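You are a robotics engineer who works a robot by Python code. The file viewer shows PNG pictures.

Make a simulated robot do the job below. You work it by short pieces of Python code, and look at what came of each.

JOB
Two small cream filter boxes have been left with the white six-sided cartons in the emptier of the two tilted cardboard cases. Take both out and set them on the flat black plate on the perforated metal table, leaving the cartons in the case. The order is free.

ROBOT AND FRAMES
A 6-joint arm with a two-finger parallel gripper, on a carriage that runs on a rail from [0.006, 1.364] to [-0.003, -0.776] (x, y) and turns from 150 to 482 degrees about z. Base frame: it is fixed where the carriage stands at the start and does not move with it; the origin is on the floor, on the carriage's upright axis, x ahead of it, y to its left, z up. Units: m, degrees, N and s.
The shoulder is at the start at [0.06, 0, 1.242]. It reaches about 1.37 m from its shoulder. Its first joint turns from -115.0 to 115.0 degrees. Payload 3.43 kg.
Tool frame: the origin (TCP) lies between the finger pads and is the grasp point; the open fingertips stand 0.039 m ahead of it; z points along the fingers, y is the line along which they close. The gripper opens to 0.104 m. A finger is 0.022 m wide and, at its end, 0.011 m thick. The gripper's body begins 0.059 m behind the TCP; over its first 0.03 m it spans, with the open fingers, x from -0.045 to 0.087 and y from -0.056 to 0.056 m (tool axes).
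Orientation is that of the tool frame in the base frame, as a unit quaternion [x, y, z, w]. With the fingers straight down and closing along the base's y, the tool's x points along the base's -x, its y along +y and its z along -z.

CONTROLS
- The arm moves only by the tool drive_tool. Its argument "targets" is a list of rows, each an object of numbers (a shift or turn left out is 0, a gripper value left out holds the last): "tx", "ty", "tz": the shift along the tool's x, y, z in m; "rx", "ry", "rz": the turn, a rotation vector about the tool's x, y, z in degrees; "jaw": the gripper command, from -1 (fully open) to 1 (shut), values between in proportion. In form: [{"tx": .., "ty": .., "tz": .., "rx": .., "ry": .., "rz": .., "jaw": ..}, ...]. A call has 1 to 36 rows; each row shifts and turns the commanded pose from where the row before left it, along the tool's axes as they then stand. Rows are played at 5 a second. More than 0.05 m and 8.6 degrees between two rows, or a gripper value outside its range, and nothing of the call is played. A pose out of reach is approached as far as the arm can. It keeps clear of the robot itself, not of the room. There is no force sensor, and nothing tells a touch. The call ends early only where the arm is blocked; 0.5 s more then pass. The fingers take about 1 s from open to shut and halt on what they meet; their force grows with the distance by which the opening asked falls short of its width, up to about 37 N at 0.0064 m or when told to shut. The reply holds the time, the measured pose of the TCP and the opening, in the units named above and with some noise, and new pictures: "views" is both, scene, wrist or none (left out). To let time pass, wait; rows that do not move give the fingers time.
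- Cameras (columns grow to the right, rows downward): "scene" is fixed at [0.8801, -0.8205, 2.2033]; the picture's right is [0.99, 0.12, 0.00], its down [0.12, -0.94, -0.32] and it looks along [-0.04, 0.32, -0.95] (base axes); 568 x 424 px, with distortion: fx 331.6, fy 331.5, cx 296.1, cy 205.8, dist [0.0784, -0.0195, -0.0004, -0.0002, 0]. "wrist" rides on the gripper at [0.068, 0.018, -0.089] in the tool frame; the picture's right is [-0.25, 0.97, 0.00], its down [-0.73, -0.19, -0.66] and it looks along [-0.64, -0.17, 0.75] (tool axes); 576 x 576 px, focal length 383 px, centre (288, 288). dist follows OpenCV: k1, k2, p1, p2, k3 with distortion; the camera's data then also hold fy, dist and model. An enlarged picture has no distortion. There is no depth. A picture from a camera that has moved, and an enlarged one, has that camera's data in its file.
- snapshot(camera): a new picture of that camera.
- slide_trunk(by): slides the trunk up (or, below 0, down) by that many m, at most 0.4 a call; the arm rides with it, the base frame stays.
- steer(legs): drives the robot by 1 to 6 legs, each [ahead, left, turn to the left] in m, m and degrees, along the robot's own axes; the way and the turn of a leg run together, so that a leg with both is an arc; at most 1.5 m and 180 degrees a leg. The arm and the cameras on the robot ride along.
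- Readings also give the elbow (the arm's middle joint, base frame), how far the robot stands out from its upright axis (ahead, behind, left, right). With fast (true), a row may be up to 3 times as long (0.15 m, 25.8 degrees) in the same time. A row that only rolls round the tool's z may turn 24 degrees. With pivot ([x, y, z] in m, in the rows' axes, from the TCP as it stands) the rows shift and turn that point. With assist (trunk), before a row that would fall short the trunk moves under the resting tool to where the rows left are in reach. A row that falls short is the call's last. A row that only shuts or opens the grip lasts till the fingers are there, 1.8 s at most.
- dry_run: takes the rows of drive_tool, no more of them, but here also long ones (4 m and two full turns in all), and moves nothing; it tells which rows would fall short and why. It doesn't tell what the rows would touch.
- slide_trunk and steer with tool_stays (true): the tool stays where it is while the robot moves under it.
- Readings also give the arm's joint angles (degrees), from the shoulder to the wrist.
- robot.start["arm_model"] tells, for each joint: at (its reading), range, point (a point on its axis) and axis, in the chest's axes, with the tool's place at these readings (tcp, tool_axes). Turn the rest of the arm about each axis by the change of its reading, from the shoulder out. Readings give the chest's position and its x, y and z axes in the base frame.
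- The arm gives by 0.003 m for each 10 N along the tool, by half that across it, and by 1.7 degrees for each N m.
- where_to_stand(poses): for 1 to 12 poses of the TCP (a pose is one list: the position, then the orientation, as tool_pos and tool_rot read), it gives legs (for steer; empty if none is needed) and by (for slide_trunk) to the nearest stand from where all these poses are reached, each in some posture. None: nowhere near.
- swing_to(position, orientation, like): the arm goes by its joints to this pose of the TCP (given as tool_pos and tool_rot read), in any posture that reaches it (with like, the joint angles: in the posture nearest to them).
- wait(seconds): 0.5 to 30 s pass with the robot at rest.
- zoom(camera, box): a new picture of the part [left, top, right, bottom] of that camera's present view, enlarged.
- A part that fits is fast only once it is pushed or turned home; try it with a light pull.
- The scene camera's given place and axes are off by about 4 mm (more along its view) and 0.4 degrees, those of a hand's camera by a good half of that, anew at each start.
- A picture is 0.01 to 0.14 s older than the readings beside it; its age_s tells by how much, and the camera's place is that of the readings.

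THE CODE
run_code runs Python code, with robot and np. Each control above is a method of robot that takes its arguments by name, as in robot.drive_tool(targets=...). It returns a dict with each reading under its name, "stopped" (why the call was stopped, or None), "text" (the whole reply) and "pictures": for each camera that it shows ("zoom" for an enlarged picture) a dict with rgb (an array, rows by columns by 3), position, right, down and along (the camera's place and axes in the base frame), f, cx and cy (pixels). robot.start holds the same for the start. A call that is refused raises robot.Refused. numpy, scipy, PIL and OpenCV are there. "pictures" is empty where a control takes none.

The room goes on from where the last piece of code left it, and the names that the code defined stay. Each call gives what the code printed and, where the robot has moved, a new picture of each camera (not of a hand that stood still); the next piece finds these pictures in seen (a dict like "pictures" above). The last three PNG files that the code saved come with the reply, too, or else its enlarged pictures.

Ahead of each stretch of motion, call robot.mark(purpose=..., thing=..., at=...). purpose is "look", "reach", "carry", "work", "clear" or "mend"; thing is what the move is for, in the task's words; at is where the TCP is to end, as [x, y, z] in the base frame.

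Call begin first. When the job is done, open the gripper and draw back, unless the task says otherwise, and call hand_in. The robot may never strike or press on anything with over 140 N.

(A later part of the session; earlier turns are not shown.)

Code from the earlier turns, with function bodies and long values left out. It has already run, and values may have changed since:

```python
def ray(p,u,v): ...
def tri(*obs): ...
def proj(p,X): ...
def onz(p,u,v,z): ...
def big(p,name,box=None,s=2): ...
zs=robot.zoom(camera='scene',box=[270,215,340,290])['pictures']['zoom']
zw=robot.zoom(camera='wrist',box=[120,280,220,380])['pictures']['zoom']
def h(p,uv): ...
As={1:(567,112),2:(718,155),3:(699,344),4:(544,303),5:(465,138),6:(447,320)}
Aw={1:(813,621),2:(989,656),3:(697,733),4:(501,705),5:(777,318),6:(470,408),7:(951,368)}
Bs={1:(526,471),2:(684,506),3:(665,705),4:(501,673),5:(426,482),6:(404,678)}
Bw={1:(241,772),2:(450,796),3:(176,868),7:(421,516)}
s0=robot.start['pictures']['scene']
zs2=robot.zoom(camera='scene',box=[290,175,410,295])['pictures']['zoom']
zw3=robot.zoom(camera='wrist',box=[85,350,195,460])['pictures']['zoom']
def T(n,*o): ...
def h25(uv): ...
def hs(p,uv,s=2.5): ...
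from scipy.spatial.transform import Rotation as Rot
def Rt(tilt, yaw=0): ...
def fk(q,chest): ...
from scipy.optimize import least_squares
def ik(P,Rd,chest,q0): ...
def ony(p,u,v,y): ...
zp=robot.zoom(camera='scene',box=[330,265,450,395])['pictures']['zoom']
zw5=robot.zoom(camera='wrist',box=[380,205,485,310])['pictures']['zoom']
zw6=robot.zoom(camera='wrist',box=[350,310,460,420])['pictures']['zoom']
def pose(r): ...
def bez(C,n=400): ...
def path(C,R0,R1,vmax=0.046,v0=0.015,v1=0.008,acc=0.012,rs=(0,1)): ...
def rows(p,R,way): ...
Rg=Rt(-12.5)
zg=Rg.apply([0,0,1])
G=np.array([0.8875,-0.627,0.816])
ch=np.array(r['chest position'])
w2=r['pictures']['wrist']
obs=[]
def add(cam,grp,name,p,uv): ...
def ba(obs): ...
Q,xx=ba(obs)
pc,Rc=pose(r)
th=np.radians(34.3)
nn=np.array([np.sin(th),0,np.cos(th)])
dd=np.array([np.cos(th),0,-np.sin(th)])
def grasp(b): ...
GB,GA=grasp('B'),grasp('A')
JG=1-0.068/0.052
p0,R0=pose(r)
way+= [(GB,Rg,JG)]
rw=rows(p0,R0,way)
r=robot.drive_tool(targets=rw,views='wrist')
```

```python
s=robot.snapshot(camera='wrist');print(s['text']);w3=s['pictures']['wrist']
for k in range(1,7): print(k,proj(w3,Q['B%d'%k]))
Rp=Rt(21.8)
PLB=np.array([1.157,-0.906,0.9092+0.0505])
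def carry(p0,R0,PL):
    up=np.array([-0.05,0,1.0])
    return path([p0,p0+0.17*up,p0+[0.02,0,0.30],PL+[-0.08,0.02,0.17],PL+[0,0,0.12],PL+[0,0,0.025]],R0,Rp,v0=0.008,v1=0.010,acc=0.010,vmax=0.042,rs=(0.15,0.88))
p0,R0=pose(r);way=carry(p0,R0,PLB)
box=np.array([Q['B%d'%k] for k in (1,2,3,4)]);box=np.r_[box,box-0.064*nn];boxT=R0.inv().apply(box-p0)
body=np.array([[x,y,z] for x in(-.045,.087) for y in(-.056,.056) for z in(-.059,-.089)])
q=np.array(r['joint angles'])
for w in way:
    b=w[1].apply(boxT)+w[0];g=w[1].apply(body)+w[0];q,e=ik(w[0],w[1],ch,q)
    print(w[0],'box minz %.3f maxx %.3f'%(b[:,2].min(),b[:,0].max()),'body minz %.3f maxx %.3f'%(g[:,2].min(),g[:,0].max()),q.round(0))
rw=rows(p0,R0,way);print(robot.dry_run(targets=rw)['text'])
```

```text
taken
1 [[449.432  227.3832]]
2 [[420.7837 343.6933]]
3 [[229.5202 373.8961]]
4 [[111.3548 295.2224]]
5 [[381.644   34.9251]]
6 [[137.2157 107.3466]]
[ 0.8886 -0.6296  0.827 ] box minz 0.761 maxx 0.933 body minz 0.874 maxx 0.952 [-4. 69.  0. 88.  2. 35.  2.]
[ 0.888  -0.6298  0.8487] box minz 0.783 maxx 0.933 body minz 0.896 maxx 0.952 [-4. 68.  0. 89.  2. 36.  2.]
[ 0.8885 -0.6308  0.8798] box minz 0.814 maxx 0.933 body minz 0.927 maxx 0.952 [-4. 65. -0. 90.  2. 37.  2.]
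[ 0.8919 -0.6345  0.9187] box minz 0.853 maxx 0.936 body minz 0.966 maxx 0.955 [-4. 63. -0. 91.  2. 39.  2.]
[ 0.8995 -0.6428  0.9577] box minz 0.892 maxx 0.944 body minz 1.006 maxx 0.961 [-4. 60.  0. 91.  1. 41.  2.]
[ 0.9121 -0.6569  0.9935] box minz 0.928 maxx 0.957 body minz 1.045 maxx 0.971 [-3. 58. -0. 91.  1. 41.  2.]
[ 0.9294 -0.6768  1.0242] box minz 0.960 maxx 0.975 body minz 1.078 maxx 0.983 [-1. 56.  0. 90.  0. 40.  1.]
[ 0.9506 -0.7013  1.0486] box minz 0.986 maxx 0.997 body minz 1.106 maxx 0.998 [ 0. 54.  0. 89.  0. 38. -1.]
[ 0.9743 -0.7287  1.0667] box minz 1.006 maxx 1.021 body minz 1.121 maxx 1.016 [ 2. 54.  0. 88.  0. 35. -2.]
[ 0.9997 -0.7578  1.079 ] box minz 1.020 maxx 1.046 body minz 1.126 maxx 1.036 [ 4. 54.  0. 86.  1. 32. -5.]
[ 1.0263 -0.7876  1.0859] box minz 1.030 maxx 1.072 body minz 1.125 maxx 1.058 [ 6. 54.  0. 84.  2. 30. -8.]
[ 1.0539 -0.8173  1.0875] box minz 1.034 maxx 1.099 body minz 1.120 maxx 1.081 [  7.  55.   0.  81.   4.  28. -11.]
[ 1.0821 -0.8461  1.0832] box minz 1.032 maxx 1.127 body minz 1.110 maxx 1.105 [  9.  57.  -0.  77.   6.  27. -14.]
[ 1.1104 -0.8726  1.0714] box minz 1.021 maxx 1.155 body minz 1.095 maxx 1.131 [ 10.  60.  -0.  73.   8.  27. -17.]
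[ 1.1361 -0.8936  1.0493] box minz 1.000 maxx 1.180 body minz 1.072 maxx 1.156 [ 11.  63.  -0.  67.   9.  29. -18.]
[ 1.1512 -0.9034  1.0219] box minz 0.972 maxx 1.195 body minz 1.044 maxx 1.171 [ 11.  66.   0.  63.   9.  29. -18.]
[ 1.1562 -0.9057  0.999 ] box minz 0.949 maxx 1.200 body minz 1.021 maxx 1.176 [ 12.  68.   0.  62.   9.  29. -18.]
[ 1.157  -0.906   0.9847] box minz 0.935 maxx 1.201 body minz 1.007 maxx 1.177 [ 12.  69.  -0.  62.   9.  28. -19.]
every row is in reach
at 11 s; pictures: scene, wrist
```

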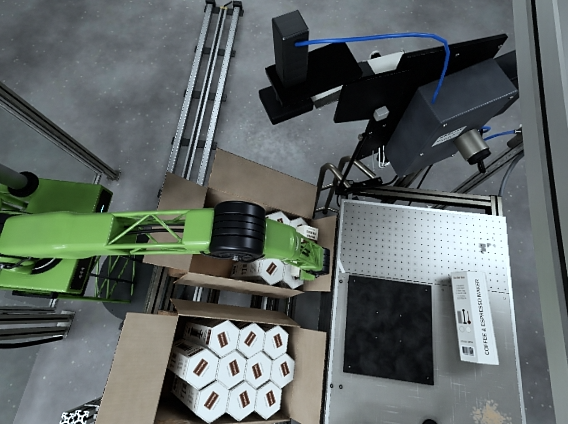

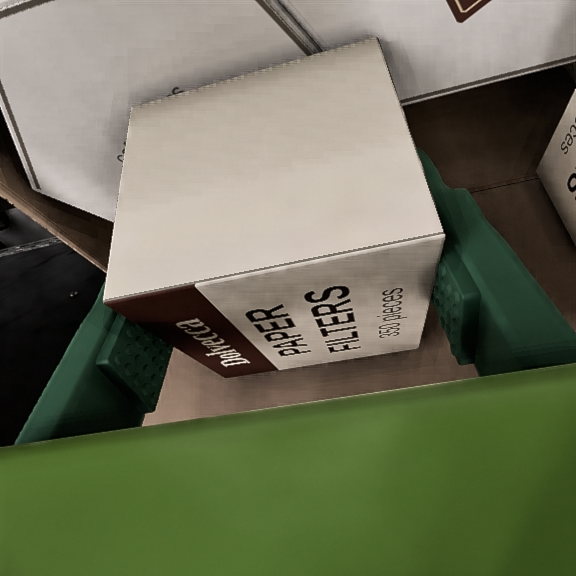

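```python
def carry(p0,R0,PL):
    up=np.array([-0.05,0,1.0])
    return path([p0,p0+0.17*up,p0+[0.02,0,0.29],PL+[-0.07,0.015,0.16],PL+[0,0,0.11],PL],R0,Rp,v0=0.008,v1=0.003,acc=0.008,vmax=0.042,rs=(0.15,0.85))
way=carry(p0,R0,PLB);rw=rows(p0,R0,way);print(len(rw),[w[0][2].round(3) for w in way[-5:]])
robot.mark(purpose='carry',thing='cream filter box',at=PLB.tolist())
r=robot.drive_tool(targets=rw,views='wrist');print(r['text'])
w4=r['pictures']['wrist'];big(w4,'a.png')
big(robot.zoom(camera='scene',box=[320,280,440,400])['pictures']['zoom'],'b.png')
```

```text
19 [np.float64(1.031), np.float64(1.004), np.float64(0.981), np.float64(0.967), np.float64(0.96)]
time: 14.9
tool_pos: [1.1569, -0.9049, 0.9588]
tool_rot: [-0.001, 0.982, -0.001, 0.188]
opening: 0.0741
joint angles: [11.7, 70.5, 0.0, 60.9, 9.1, 27.6, -18.9]
elbow: [0.7107, -0.8275, 1.4301]
joints allow a turn about the tool's z of: [190.0, -150.0]
trunk travel left (down, up): [-0.857, 0.133]
robot x, y, heading: [-0.0028, -0.6945, 0.1]
stands out: [1.182, 0.298, 2.291, 0.311]
chest position: [-0.0029, -0.6967, 1.2426]
chest axes: [[1.0, 0.0023, -0.0002], [-0.0023, 1.0, 0.0], [0.0002, 0.0, 1.0]]
at 15 s; pictures: scene, wrist, a.png, b.png
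```

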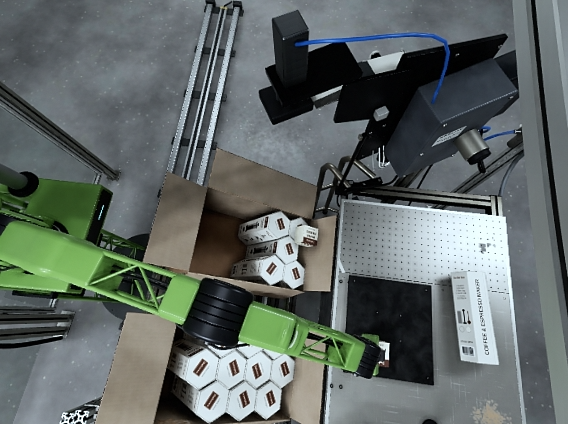

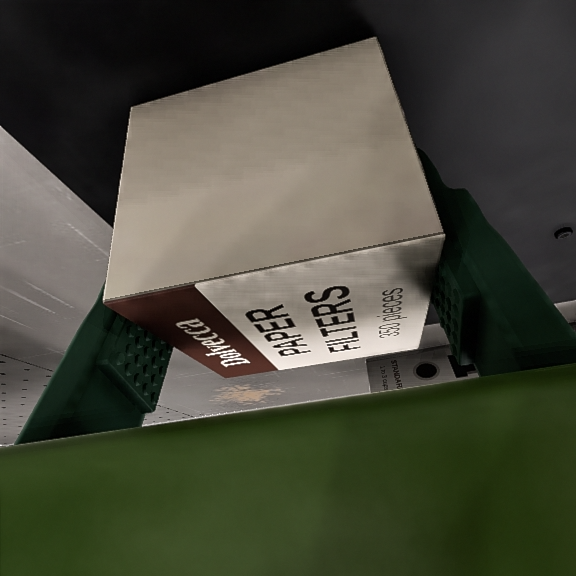

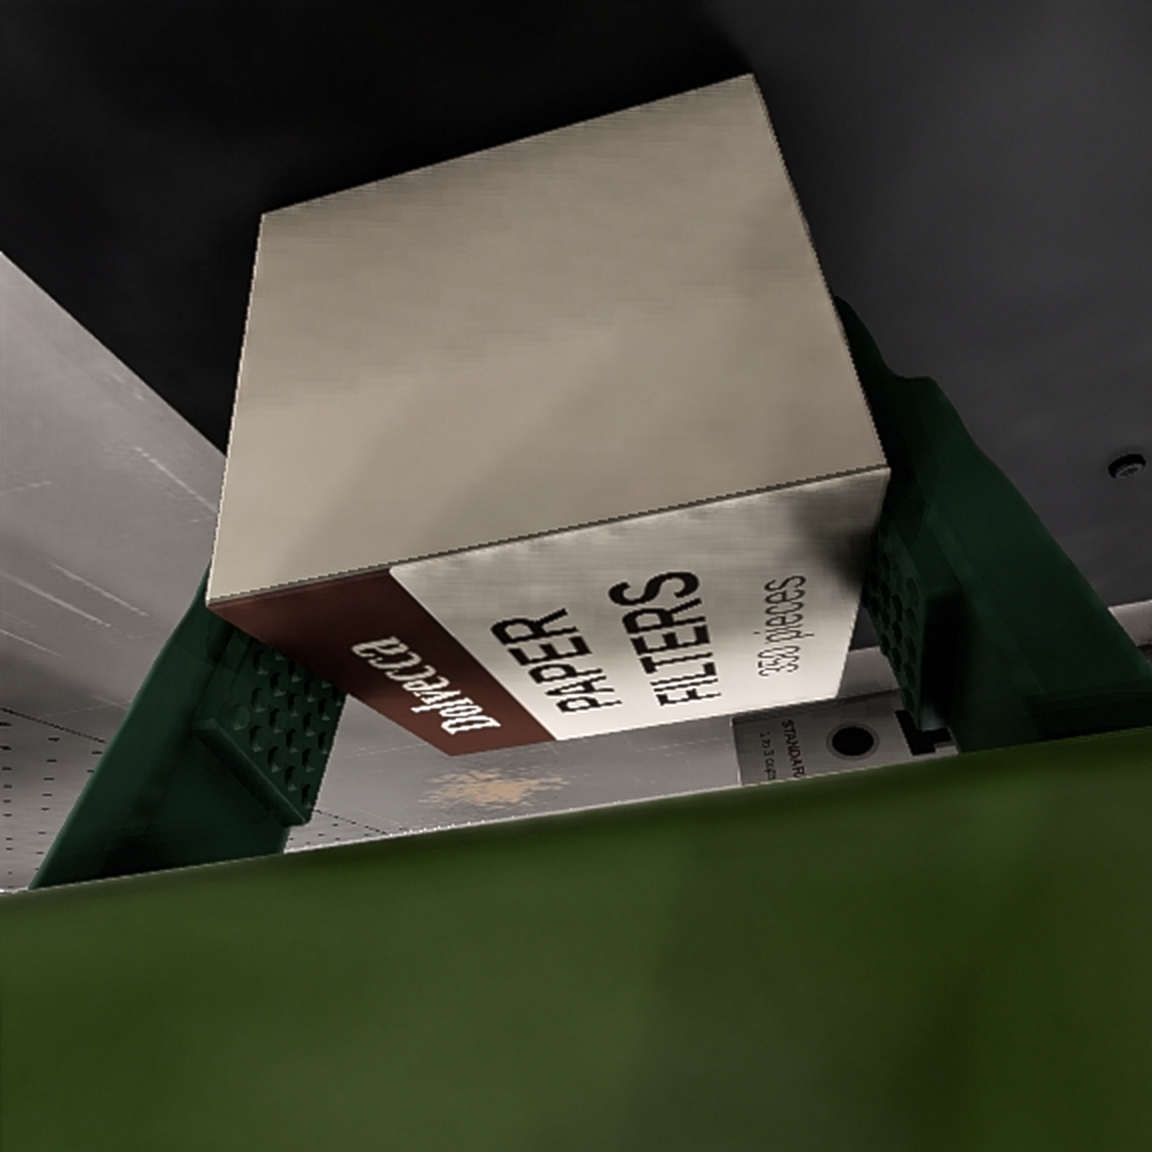

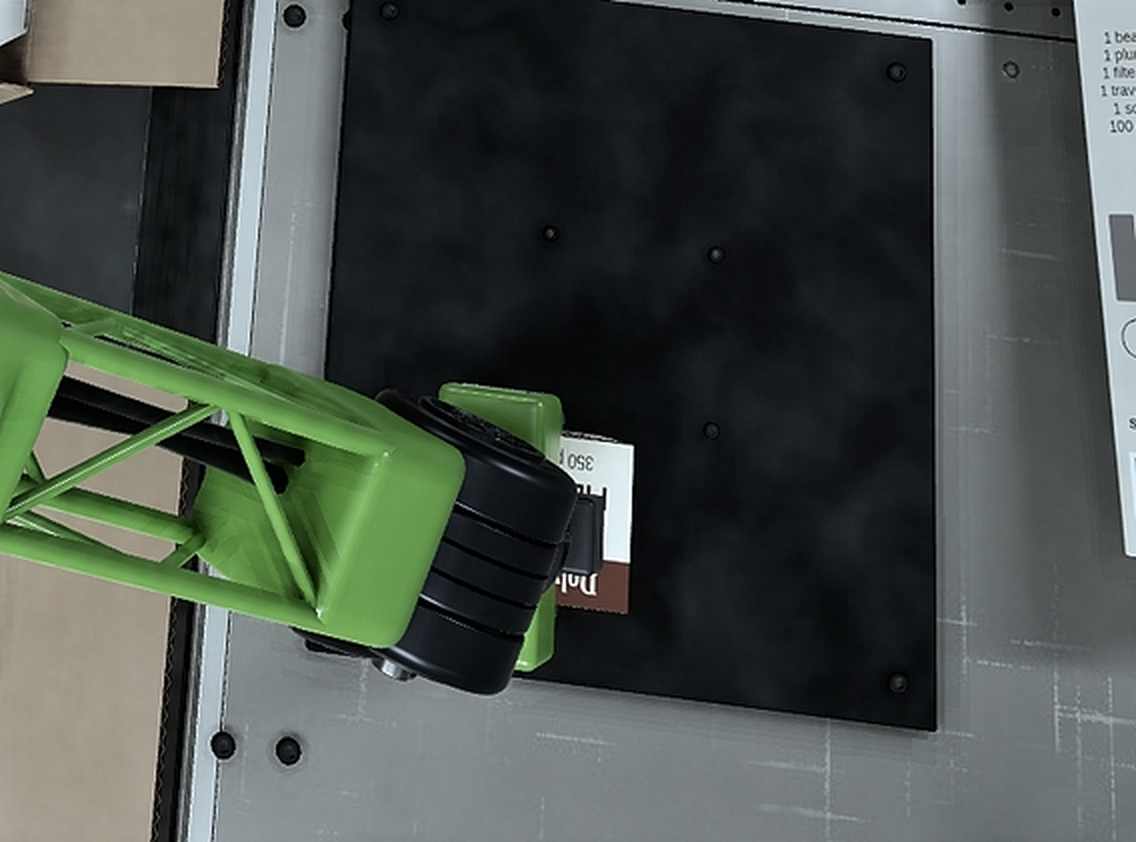

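```python
def corr(p,e):
    M=np.array([p['right'],p['down'],p['along']]);q=dict(p)
    M2=Rot.from_rotvec(-e[3:]).as_matrix()@M
    q['position']=p['position']+M.T@e[:3];q['right'],q['down'],q['along']=M2;return q
T('screw top',hs(corr(zp,xx[:6]),(794,617)),h(corr(w4,xx[6:12]),(1128,470)))
pc,Rc=pose(r);print((Rc.apply(boxT)+pc)[4:])
za=robot.zoom(camera='scene',box=[270,215,340,290])['pictures']['zoom'];big(za,'a.png')
p0,R0=pc,Rc;zp_=Rp.apply([0,0,1])
wayA=path([p0,p0-0.13*zp_,p0+[-0.08,0.08,0.19],GA-0.33*zg+[0,-0.04,0],GA-0.2*zg,GA-0.12*zg,GA],R0,Rg,v0=0.010,v1=0.004,acc=0.009,vmax=0.046,rs=(0.12,0.75))
q=np.array(r['joint angles'])
for w in wayA:
    q,e=ik(w[0],w[1],ch,q);print(w[0],'tip',w[0]+w[1].apply([0,0,.041]),q.round(0),proj(s0,fk(q,ch)[2][3]).round(0))
rw=rows(p0,R0,[(p0,R0,-1)]+wayA+[(GA,Rg,JG)]);print(len(rw),robot.dry_run(targets=rw)['text'])
```

```text
screw top [ 1.2263 -0.8315  0.9456] [0.0336 0.0336]
[[ 1.1278 -0.8683  0.9092]
 [ 1.201  -0.8687  0.9092]
 [ 1.2009 -0.9418  0.9092]
 [ 1.1274 -0.9417  0.9092]]
[ 1.1516 -0.9045  0.9719] tip [ 1.1668 -0.9045  0.9338] [ 11.  69.   0.  63.   9.  27. -19.] [[215. 312.]]
[ 1.143  -0.9017  0.9926] tip [ 1.1581 -0.9018  0.9545] [ 11.  67.   0.  65.   9.  27. -19.] [[210. 311.]]
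[ 1.1304 -0.8926  1.0198] tip [ 1.1455 -0.8927  0.9817] [ 11.  64.   0.  68.   9.  26. -19.] [[202. 307.]]
[ 1.1134 -0.8719  1.0492] tip [ 1.1284 -0.872   1.011 ] [ 10.  61.  -0.  72.   8.  25. -17.] [[192. 298.]]
[ 1.0937 -0.8395  1.0731] tip [ 1.1076 -0.8395  1.0345] [  8.  58.  -0.  76.   6.  26. -14.] [[183. 285.]]
[ 1.0742 -0.8018  1.0879] tip [ 1.086  -0.8019  1.0486] [ 6. 56. -0. 78.  4. 29. -9.] [[178. 270.]]
[ 1.055  -0.7618  1.0953] tip [ 1.064  -0.7619  1.0553] [ 4. 55. -0. 80.  1. 33. -5.] [[176. 254.]]
[ 1.0361 -0.7211  1.0964] tip [ 1.0417 -0.7211  1.0558] [ 1. 55. -0. 80.  0. 37. -2.] [[178. 240.]]
[ 1.0174 -0.6804  1.0919] tip [ 1.0195 -0.6804  1.051 ] [-1. 55. -0. 80. -0. 42.  1.] [[182. 227.]]
[ 0.999  -0.6406  1.0819] tip [ 0.9976 -0.6406  1.0409] [-3. 56.  0. 80.  0. 46.  3.] [[188. 216.]]
[ 0.9809 -0.6027  1.066 ] tip [ 0.9764 -0.6027  1.0252] [-6. 57.  0. 80.  1. 50.  5.] [[194. 206.]]
[ 0.9634 -0.5678  1.0436] tip [ 0.9564 -0.5678  1.0032] [-8. 58.  0. 80.  2. 51.  7.] [[202. 198.]]
[ 0.9468 -0.538   1.0144] tip [ 0.9384 -0.538   0.9743] [-10.  60.   0.  81.   3.  51.   8.] [[209. 191.]]
[ 0.9319 -0.5155  0.9785] tip [ 0.923  -0.5155  0.9385] [-11.  61.   0.  82.   3.  49.   9.] [[215. 187.]]
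[ 0.919  -0.5015  0.9378] tip [ 0.9101 -0.5015  0.8978] [-12.  64.  -0.  83.   4.  45.   9.] [[222. 186.]]
[ 0.9085 -0.4953  0.8972] tip [ 0.8997 -0.4953  0.8572] [-13.  66.   0.  84.   4.  42.   9.] [[229. 188.]]
[ 0.9009 -0.4936  0.8641] tip [ 0.892  -0.4936  0.824 ] [-13.  68.  -0.  84.   4.  40.   9.] [[234. 190.]]
[ 0.8953 -0.4932  0.8392] tip [ 0.8864 -0.4932  0.7992] [-13.  69.   0.  84.   4.  39.   9.] [[238. 192.]]
[ 0.8917 -0.4932  0.8228] tip [ 0.8828 -0.4932  0.7828] [-13.  70.   0.  84.   5.  38.   9.] [[240. 193.]]
[ 0.8899 -0.4932  0.8148] tip [ 0.881  -0.4932  0.7747] [-13.  71.  -0.  84.   5.  37.   9.] [[241. 194.]]
22 every row is in reach
at 15 s; pictures: scene, wrist, a.png
```

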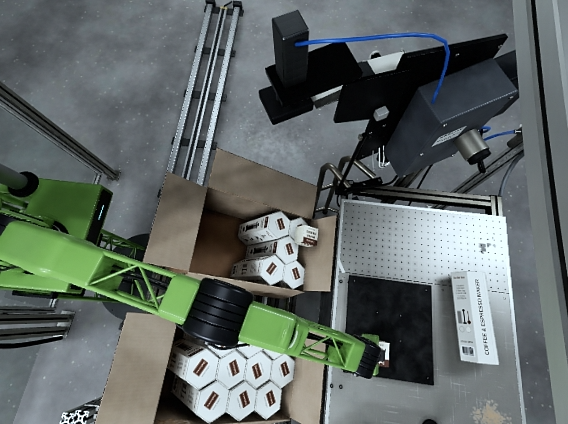

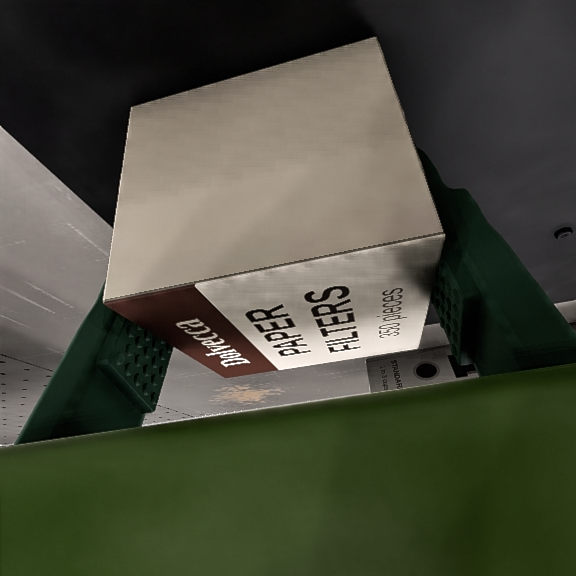

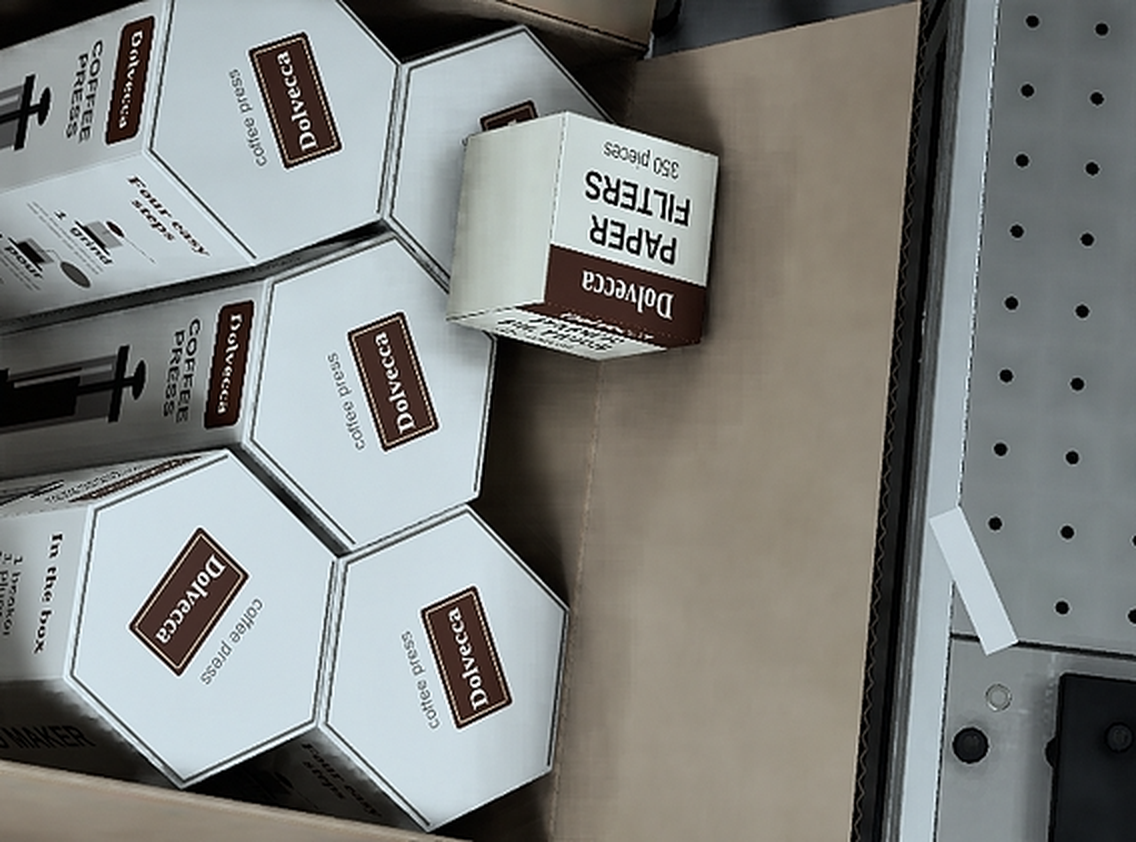

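```python
for uv in [(799,414),(609,391),(600,592),(794,617)]:
    T(str(uv),hs(corr(zp,xx[:6]),uv),h(corr(w4,xx[6:12]),(1128,470)))
wayA=path([p0,p0-0.12*zp_,p0-0.19*zp_,p0+[-0.09,0.12,0.19],GA-0.33*zg+[0,-0.04,0],GA-0.2*zg,GA-0.12*zg,GA],R0,Rg,v0=0.010,v1=0.004,acc=0.009,vmax=0.046,rs=(0.12,0.75))
for w in wayA: print(w[0],'tip',w[0]+w[1].apply([0,0,.041]))
```

```text
(799, 414) [ 1.2577 -0.7751  0.9122] [0.0005 0.0005]
(609, 391) [ 1.1775 -0.7951  0.9468] [0.023 0.023]
(600, 592) [ 1.1518 -0.8485  0.9739] [0.0108 0.0108]
(794, 617) [ 1.2263 -0.8315  0.9456] [0.0336 0.0336]
[ 1.1518 -0.9049  0.9716] tip [ 1.1669 -0.9049  0.9335]
[ 1.1435 -0.9045  0.9921] tip [ 1.1587 -0.9046  0.954 ]
[ 1.1319 -0.9022  1.0202] tip [ 1.147  -0.9023  0.9821]
[ 1.1162 -0.8927  1.0543] tip [ 1.1313 -0.8927  1.0161]
[ 1.0972 -0.8679  1.0851] tip [ 1.1115 -0.868   1.0466]
[ 1.0787 -0.8322  1.1032] tip [ 1.0911 -0.8323  1.0641]
[ 1.061  -0.7925  1.1111] tip [ 1.071  -0.7925  1.0713]
[ 1.0439 -0.7517  1.1121] tip [ 1.0508 -0.7517  1.0717]
[ 1.027  -0.711   1.1077] tip [ 1.0306 -0.711   1.0669]
[ 1.0102 -0.6711  1.0986] tip [ 1.0105 -0.6711  1.0576]
[ 0.9935 -0.6325  1.0847] tip [ 0.9906 -0.6325  1.0438]
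[ 0.9768 -0.5961  1.0658] tip [ 0.9712 -0.5961  1.0252]
[ 0.9605 -0.5631  1.0414] tip [ 0.9529 -0.5631  1.0011]
[ 0.9449 -0.5351  1.0109] tip [ 0.9362 -0.5351  0.9709]
[ 0.9306 -0.5141  0.9748] tip [ 0.9217 -0.5141  0.9347]
[ 0.9181 -0.501   0.9344] tip [ 0.9092 -0.501   0.8944]
[ 0.908  -0.4952  0.8948] tip [ 0.8991 -0.4952  0.8548]
[ 0.9006 -0.4936  0.8627] tip [ 0.8917 -0.4936  0.8227]
[ 0.8952 -0.4932  0.8386] tip [ 0.8863 -0.4932  0.7985]
[ 0.8916 -0.4932  0.8226] tip [ 0.8828 -0.4932  0.7826]
[ 0.8899 -0.4932  0.8148] tip [ 0.881  -0.4932  0.7747]
at 15 s; pictures: none, as the robot has not moved
```

```python
robot.mark(purpose='clear',thing='cream filter box',at=p0.tolist())
r=robot.drive_tool(targets=[{'jaw':-1}]);print(r['tool_pos'],r['opening'],r['stopped'])
assert r['opening']>0.1 and not r['stopped']
p1,R1=pose(r)
robot.mark(purpose='reach',thing='second cream filter box',at=GA.tolist())
r=robot.drive_tool(targets=rows(p1,R1,wayA+[(GA,Rg,JG)]),views='wrist');print(r['text'])
w5=r['pictures']['wrist']
for k in range(1,7): print(k,proj(w5,Q['A%d'%k]))
```

```text
[1.1569, -0.9052, 0.9592] 0.1039 None
time: 21.1
tool_pos: [0.8921, -0.4938, 0.8157]
tool_rot: [0.0, 0.994, 0.0, -0.105]
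opening: 0.074
joint angles: [-12.9, 70.9, 0.0, 84.3, 4.6, 36.8, 9.1]
elbow: [0.7074, -0.5473, 1.4242]
joints allow a turn about the tool's z of: [160.0, -180.0]
trunk travel left (down, up): [-0.857, 0.133]
robot x, y, heading: [-0.0028, -0.6945, 0.1]
stands out: [1.003, 0.298, 2.291, 0.311]
chest position: [-0.0031, -0.6967, 1.2425]
chest axes: [[1.0, 0.0024, 0.0], [-0.0024, 1.0, 0.0], [0.0, 0.0, 1.0]]
1 [[442.7674 214.4702]]
2 [[421.137  333.5971]]
3 [[229.8514 365.8214]]
4 [[109.8085 285.2199]]
5 [[378.4563  23.331 ]]
6 [[134.7579  99.5336]]
at 21 s; pictures: scene, wrist
```

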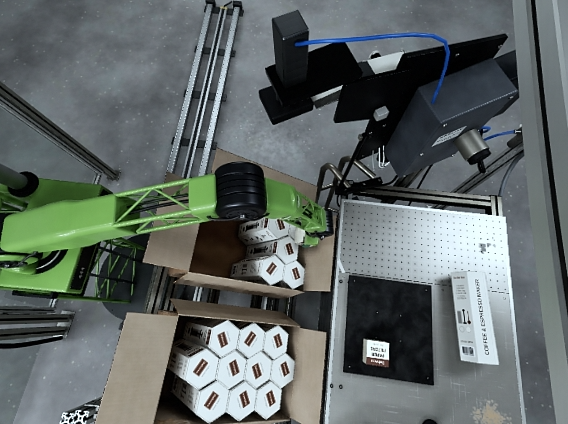

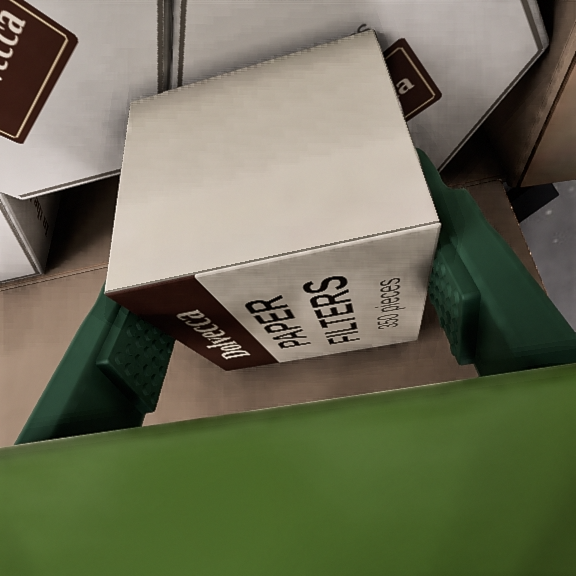

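```python
p0,R0=pose(r)
box=np.array([Q['A%d'%k] for k in (1,2,3,4)]);box=np.r_[box,box-0.064*nn];boxT=R0.inv().apply(box-p0)
Rp=Rot.from_euler('y',-34.3,degrees=True)*R0
off=Rp.apply(boxT)[4:].mean(0);PLA=np.array([1.164,-0.722,0.9092])-off;print(PLA,Rp.apply(boxT)[4:]+PLA)
way=carry(p0,R0,PLA);rw=rows(p0,R0,way)
for w in way:
    b=w[1].apply(boxT)+w[0];assert b[:,0].max()<0.965 or b[:,2].min()>0.94 or b[:,0].min()>1.1
d=robot.dry_run(targets=rw);print(d['text']);assert 'every row' in d['text']
robot.mark(purpose='carry',thing='second cream filter box',at=PLA.tolist())
r=robot.drive_tool(targets=rw,views='wrist');print(r['text'])
pc,Rc=pose(r);print((Rc.apply(boxT)+pc)[4:])
```

```text
[ 1.1583 -0.7226  0.9612] [[ 1.128  -0.6857  0.9092]
 [ 1.2002 -0.6851  0.9092]
 [ 1.2006 -0.7586  0.9091]
 [ 1.1272 -0.7587  0.9093]]
every row is in reach
time: 25.2
tool_pos: [1.1572, -0.7221, 0.9615]
tool_rot: [0.001, 0.981, 0.0, 0.193]
opening: 0.074
joint angles: [1.6, 68.6, 0.0, 66.1, 1.1, 23.0, -2.4]
elbow: [0.7147, -0.7121, 1.4497]
joints allow a turn about the tool's z of: [170.0, -170.0]
trunk travel left (down, up): [-0.857, 0.133]
robot x, y, heading: [-0.0028, -0.6945, 0.1]
stands out: [1.183, 0.299, 2.291, 0.311]
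chest position: [-0.0035, -0.6967, 1.2427]
chest axes: [[1.0, 0.0024, 0.0003], [-0.0024, 1.0, 0.0], [-0.0003, 0.0, 1.0]]
[[ 1.127  -0.6851  0.9095]
 [ 1.1992 -0.6847  0.9095]
 [ 1.1995 -0.7581  0.9094]
 [ 1.126  -0.7581  0.9096]]
at 25 s; pictures: scene, wrist
```

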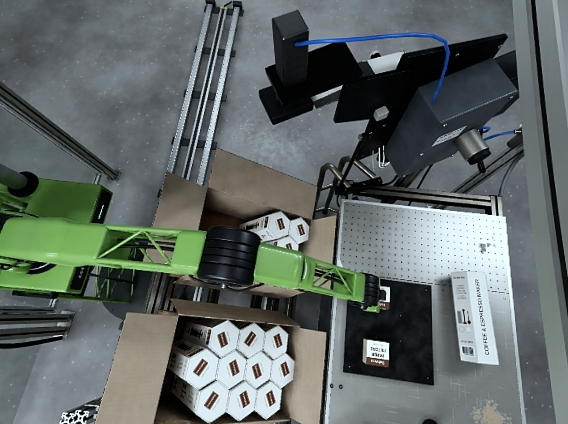

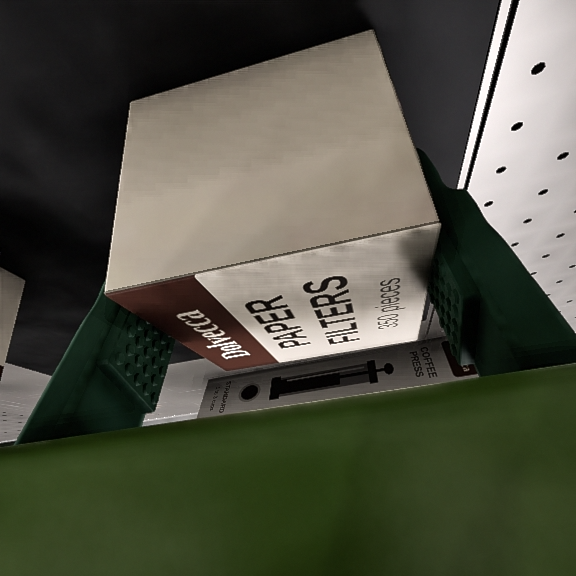

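```python
p0,R0=pose(r);E=p0-0.18*R0.apply([0,0,1])
rw=rows(p0,R0,[(p0,R0,-1)]+path([p0,E],R0,R0,v0=0.010,v1=0.010,acc=0.010))
robot.mark(purpose='clear',thing='second cream filter box',at=E.tolist())
r=robot.drive_tool(targets=rw);print(r['text'])
big(robot.zoom(camera='scene',box=[330,260,500,400])['pictures']['zoom'],'a.png')
big(robot.zoom(camera='scene',box=[270,215,340,290])['pictures']['zoom'],'b.png')
```

```text
time: 27.7
tool_pos: [1.0907, -0.7233, 1.1252]
tool_rot: [0.001, 0.982, -0.002, 0.189]
opening: 0.104
joint angles: [1.7, 54.3, 0.0, 79.1, 1.0, 24.8, -2.3]
elbow: [0.6453, -0.7109, 1.605]
joints allow a turn about the tool's z of: [170.0, -170.0]
trunk travel left (down, up): [-0.857, 0.133]
robot x, y, heading: [-0.0028, -0.6945, 0.1]
stands out: [1.118, 0.298, 2.291, 0.311]
chest position: [-0.0029, -0.6968, 1.2425]
chest axes: [[1.0, 0.0023, -0.0002], [-0.0023, 1.0, 0.0], [0.0002, 0.0, 1.0]]
at 28 s; pictures: scene, wrist, a.png, b.png
```

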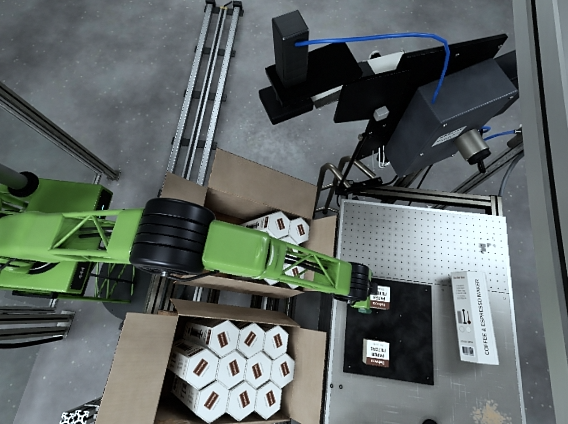

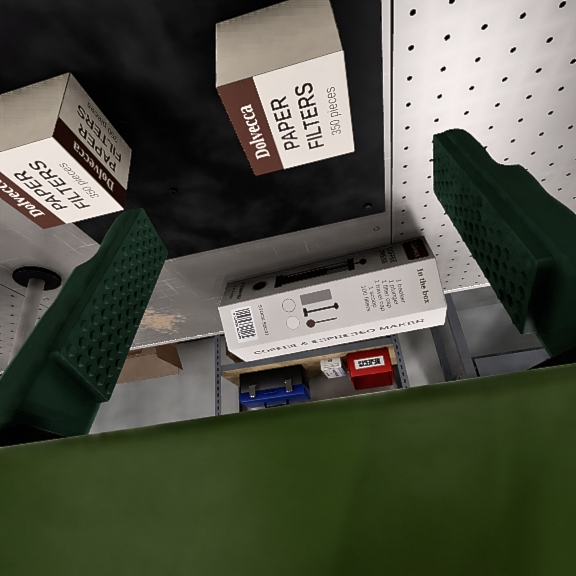

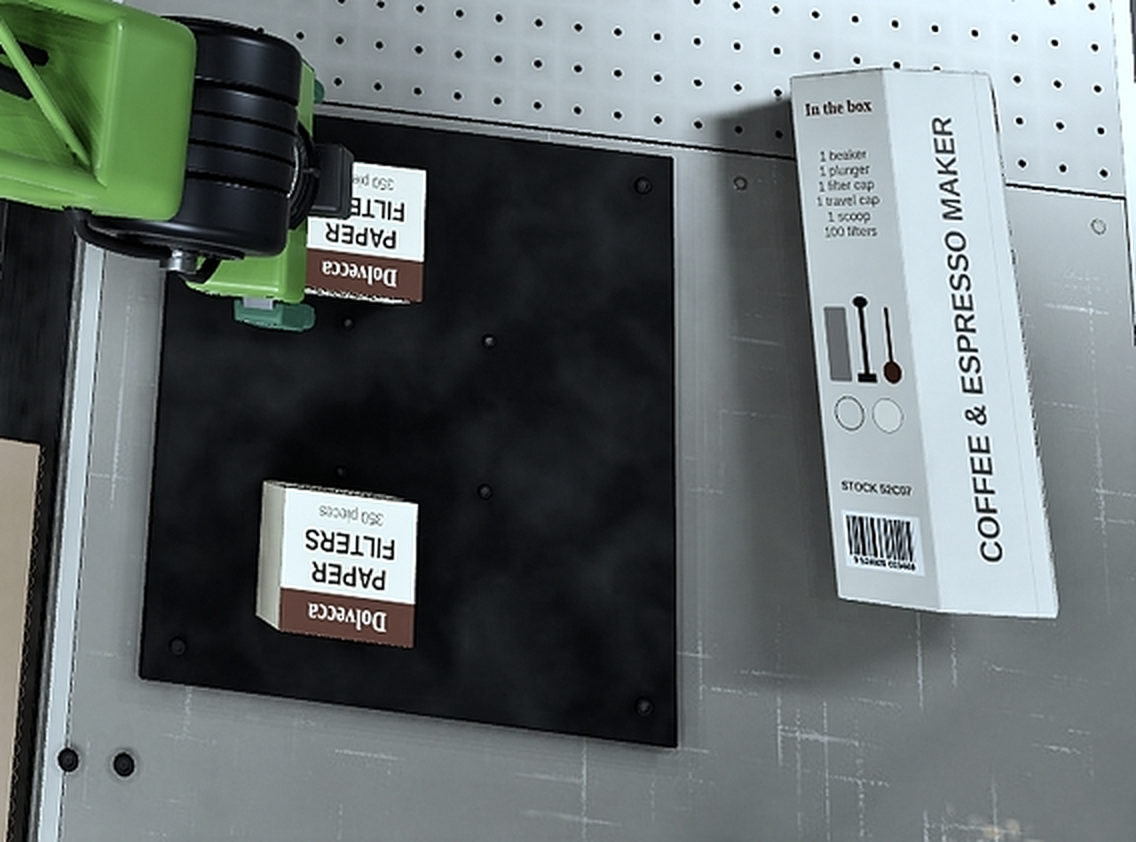

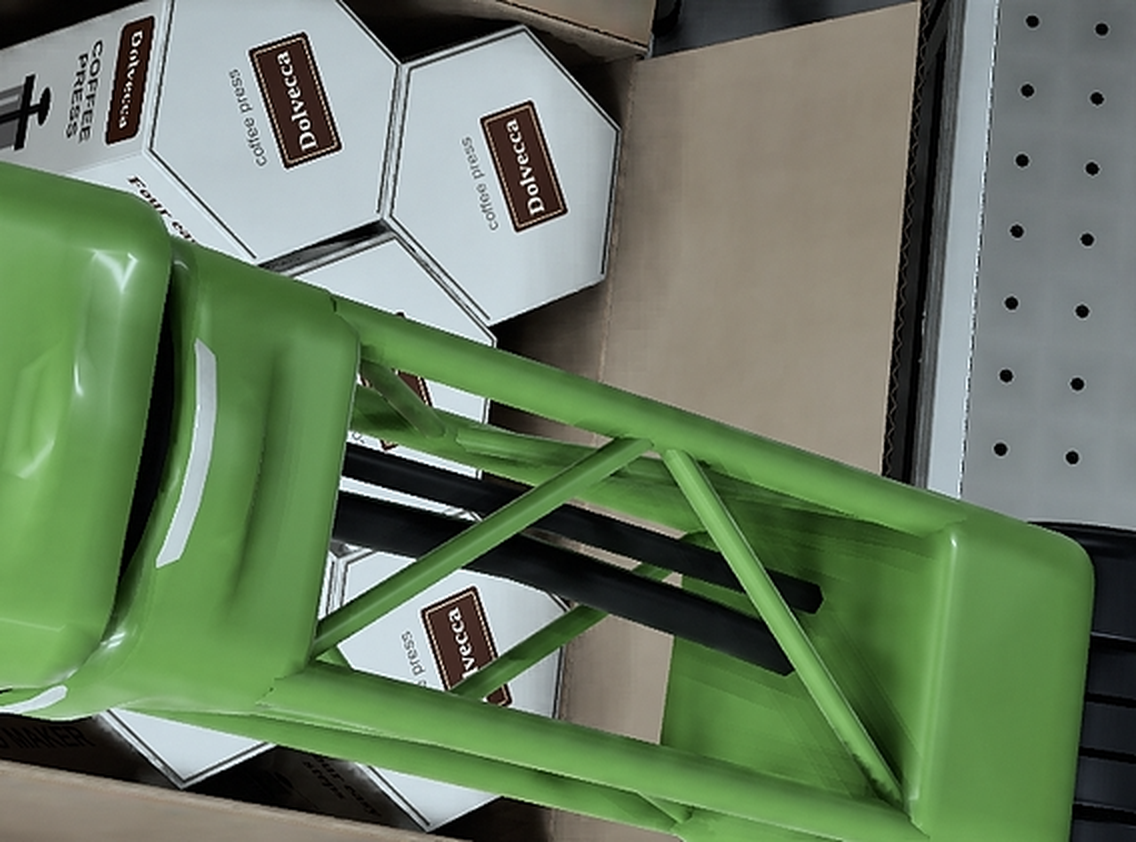

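Request:
hand_in()

```text
Handed in.
```

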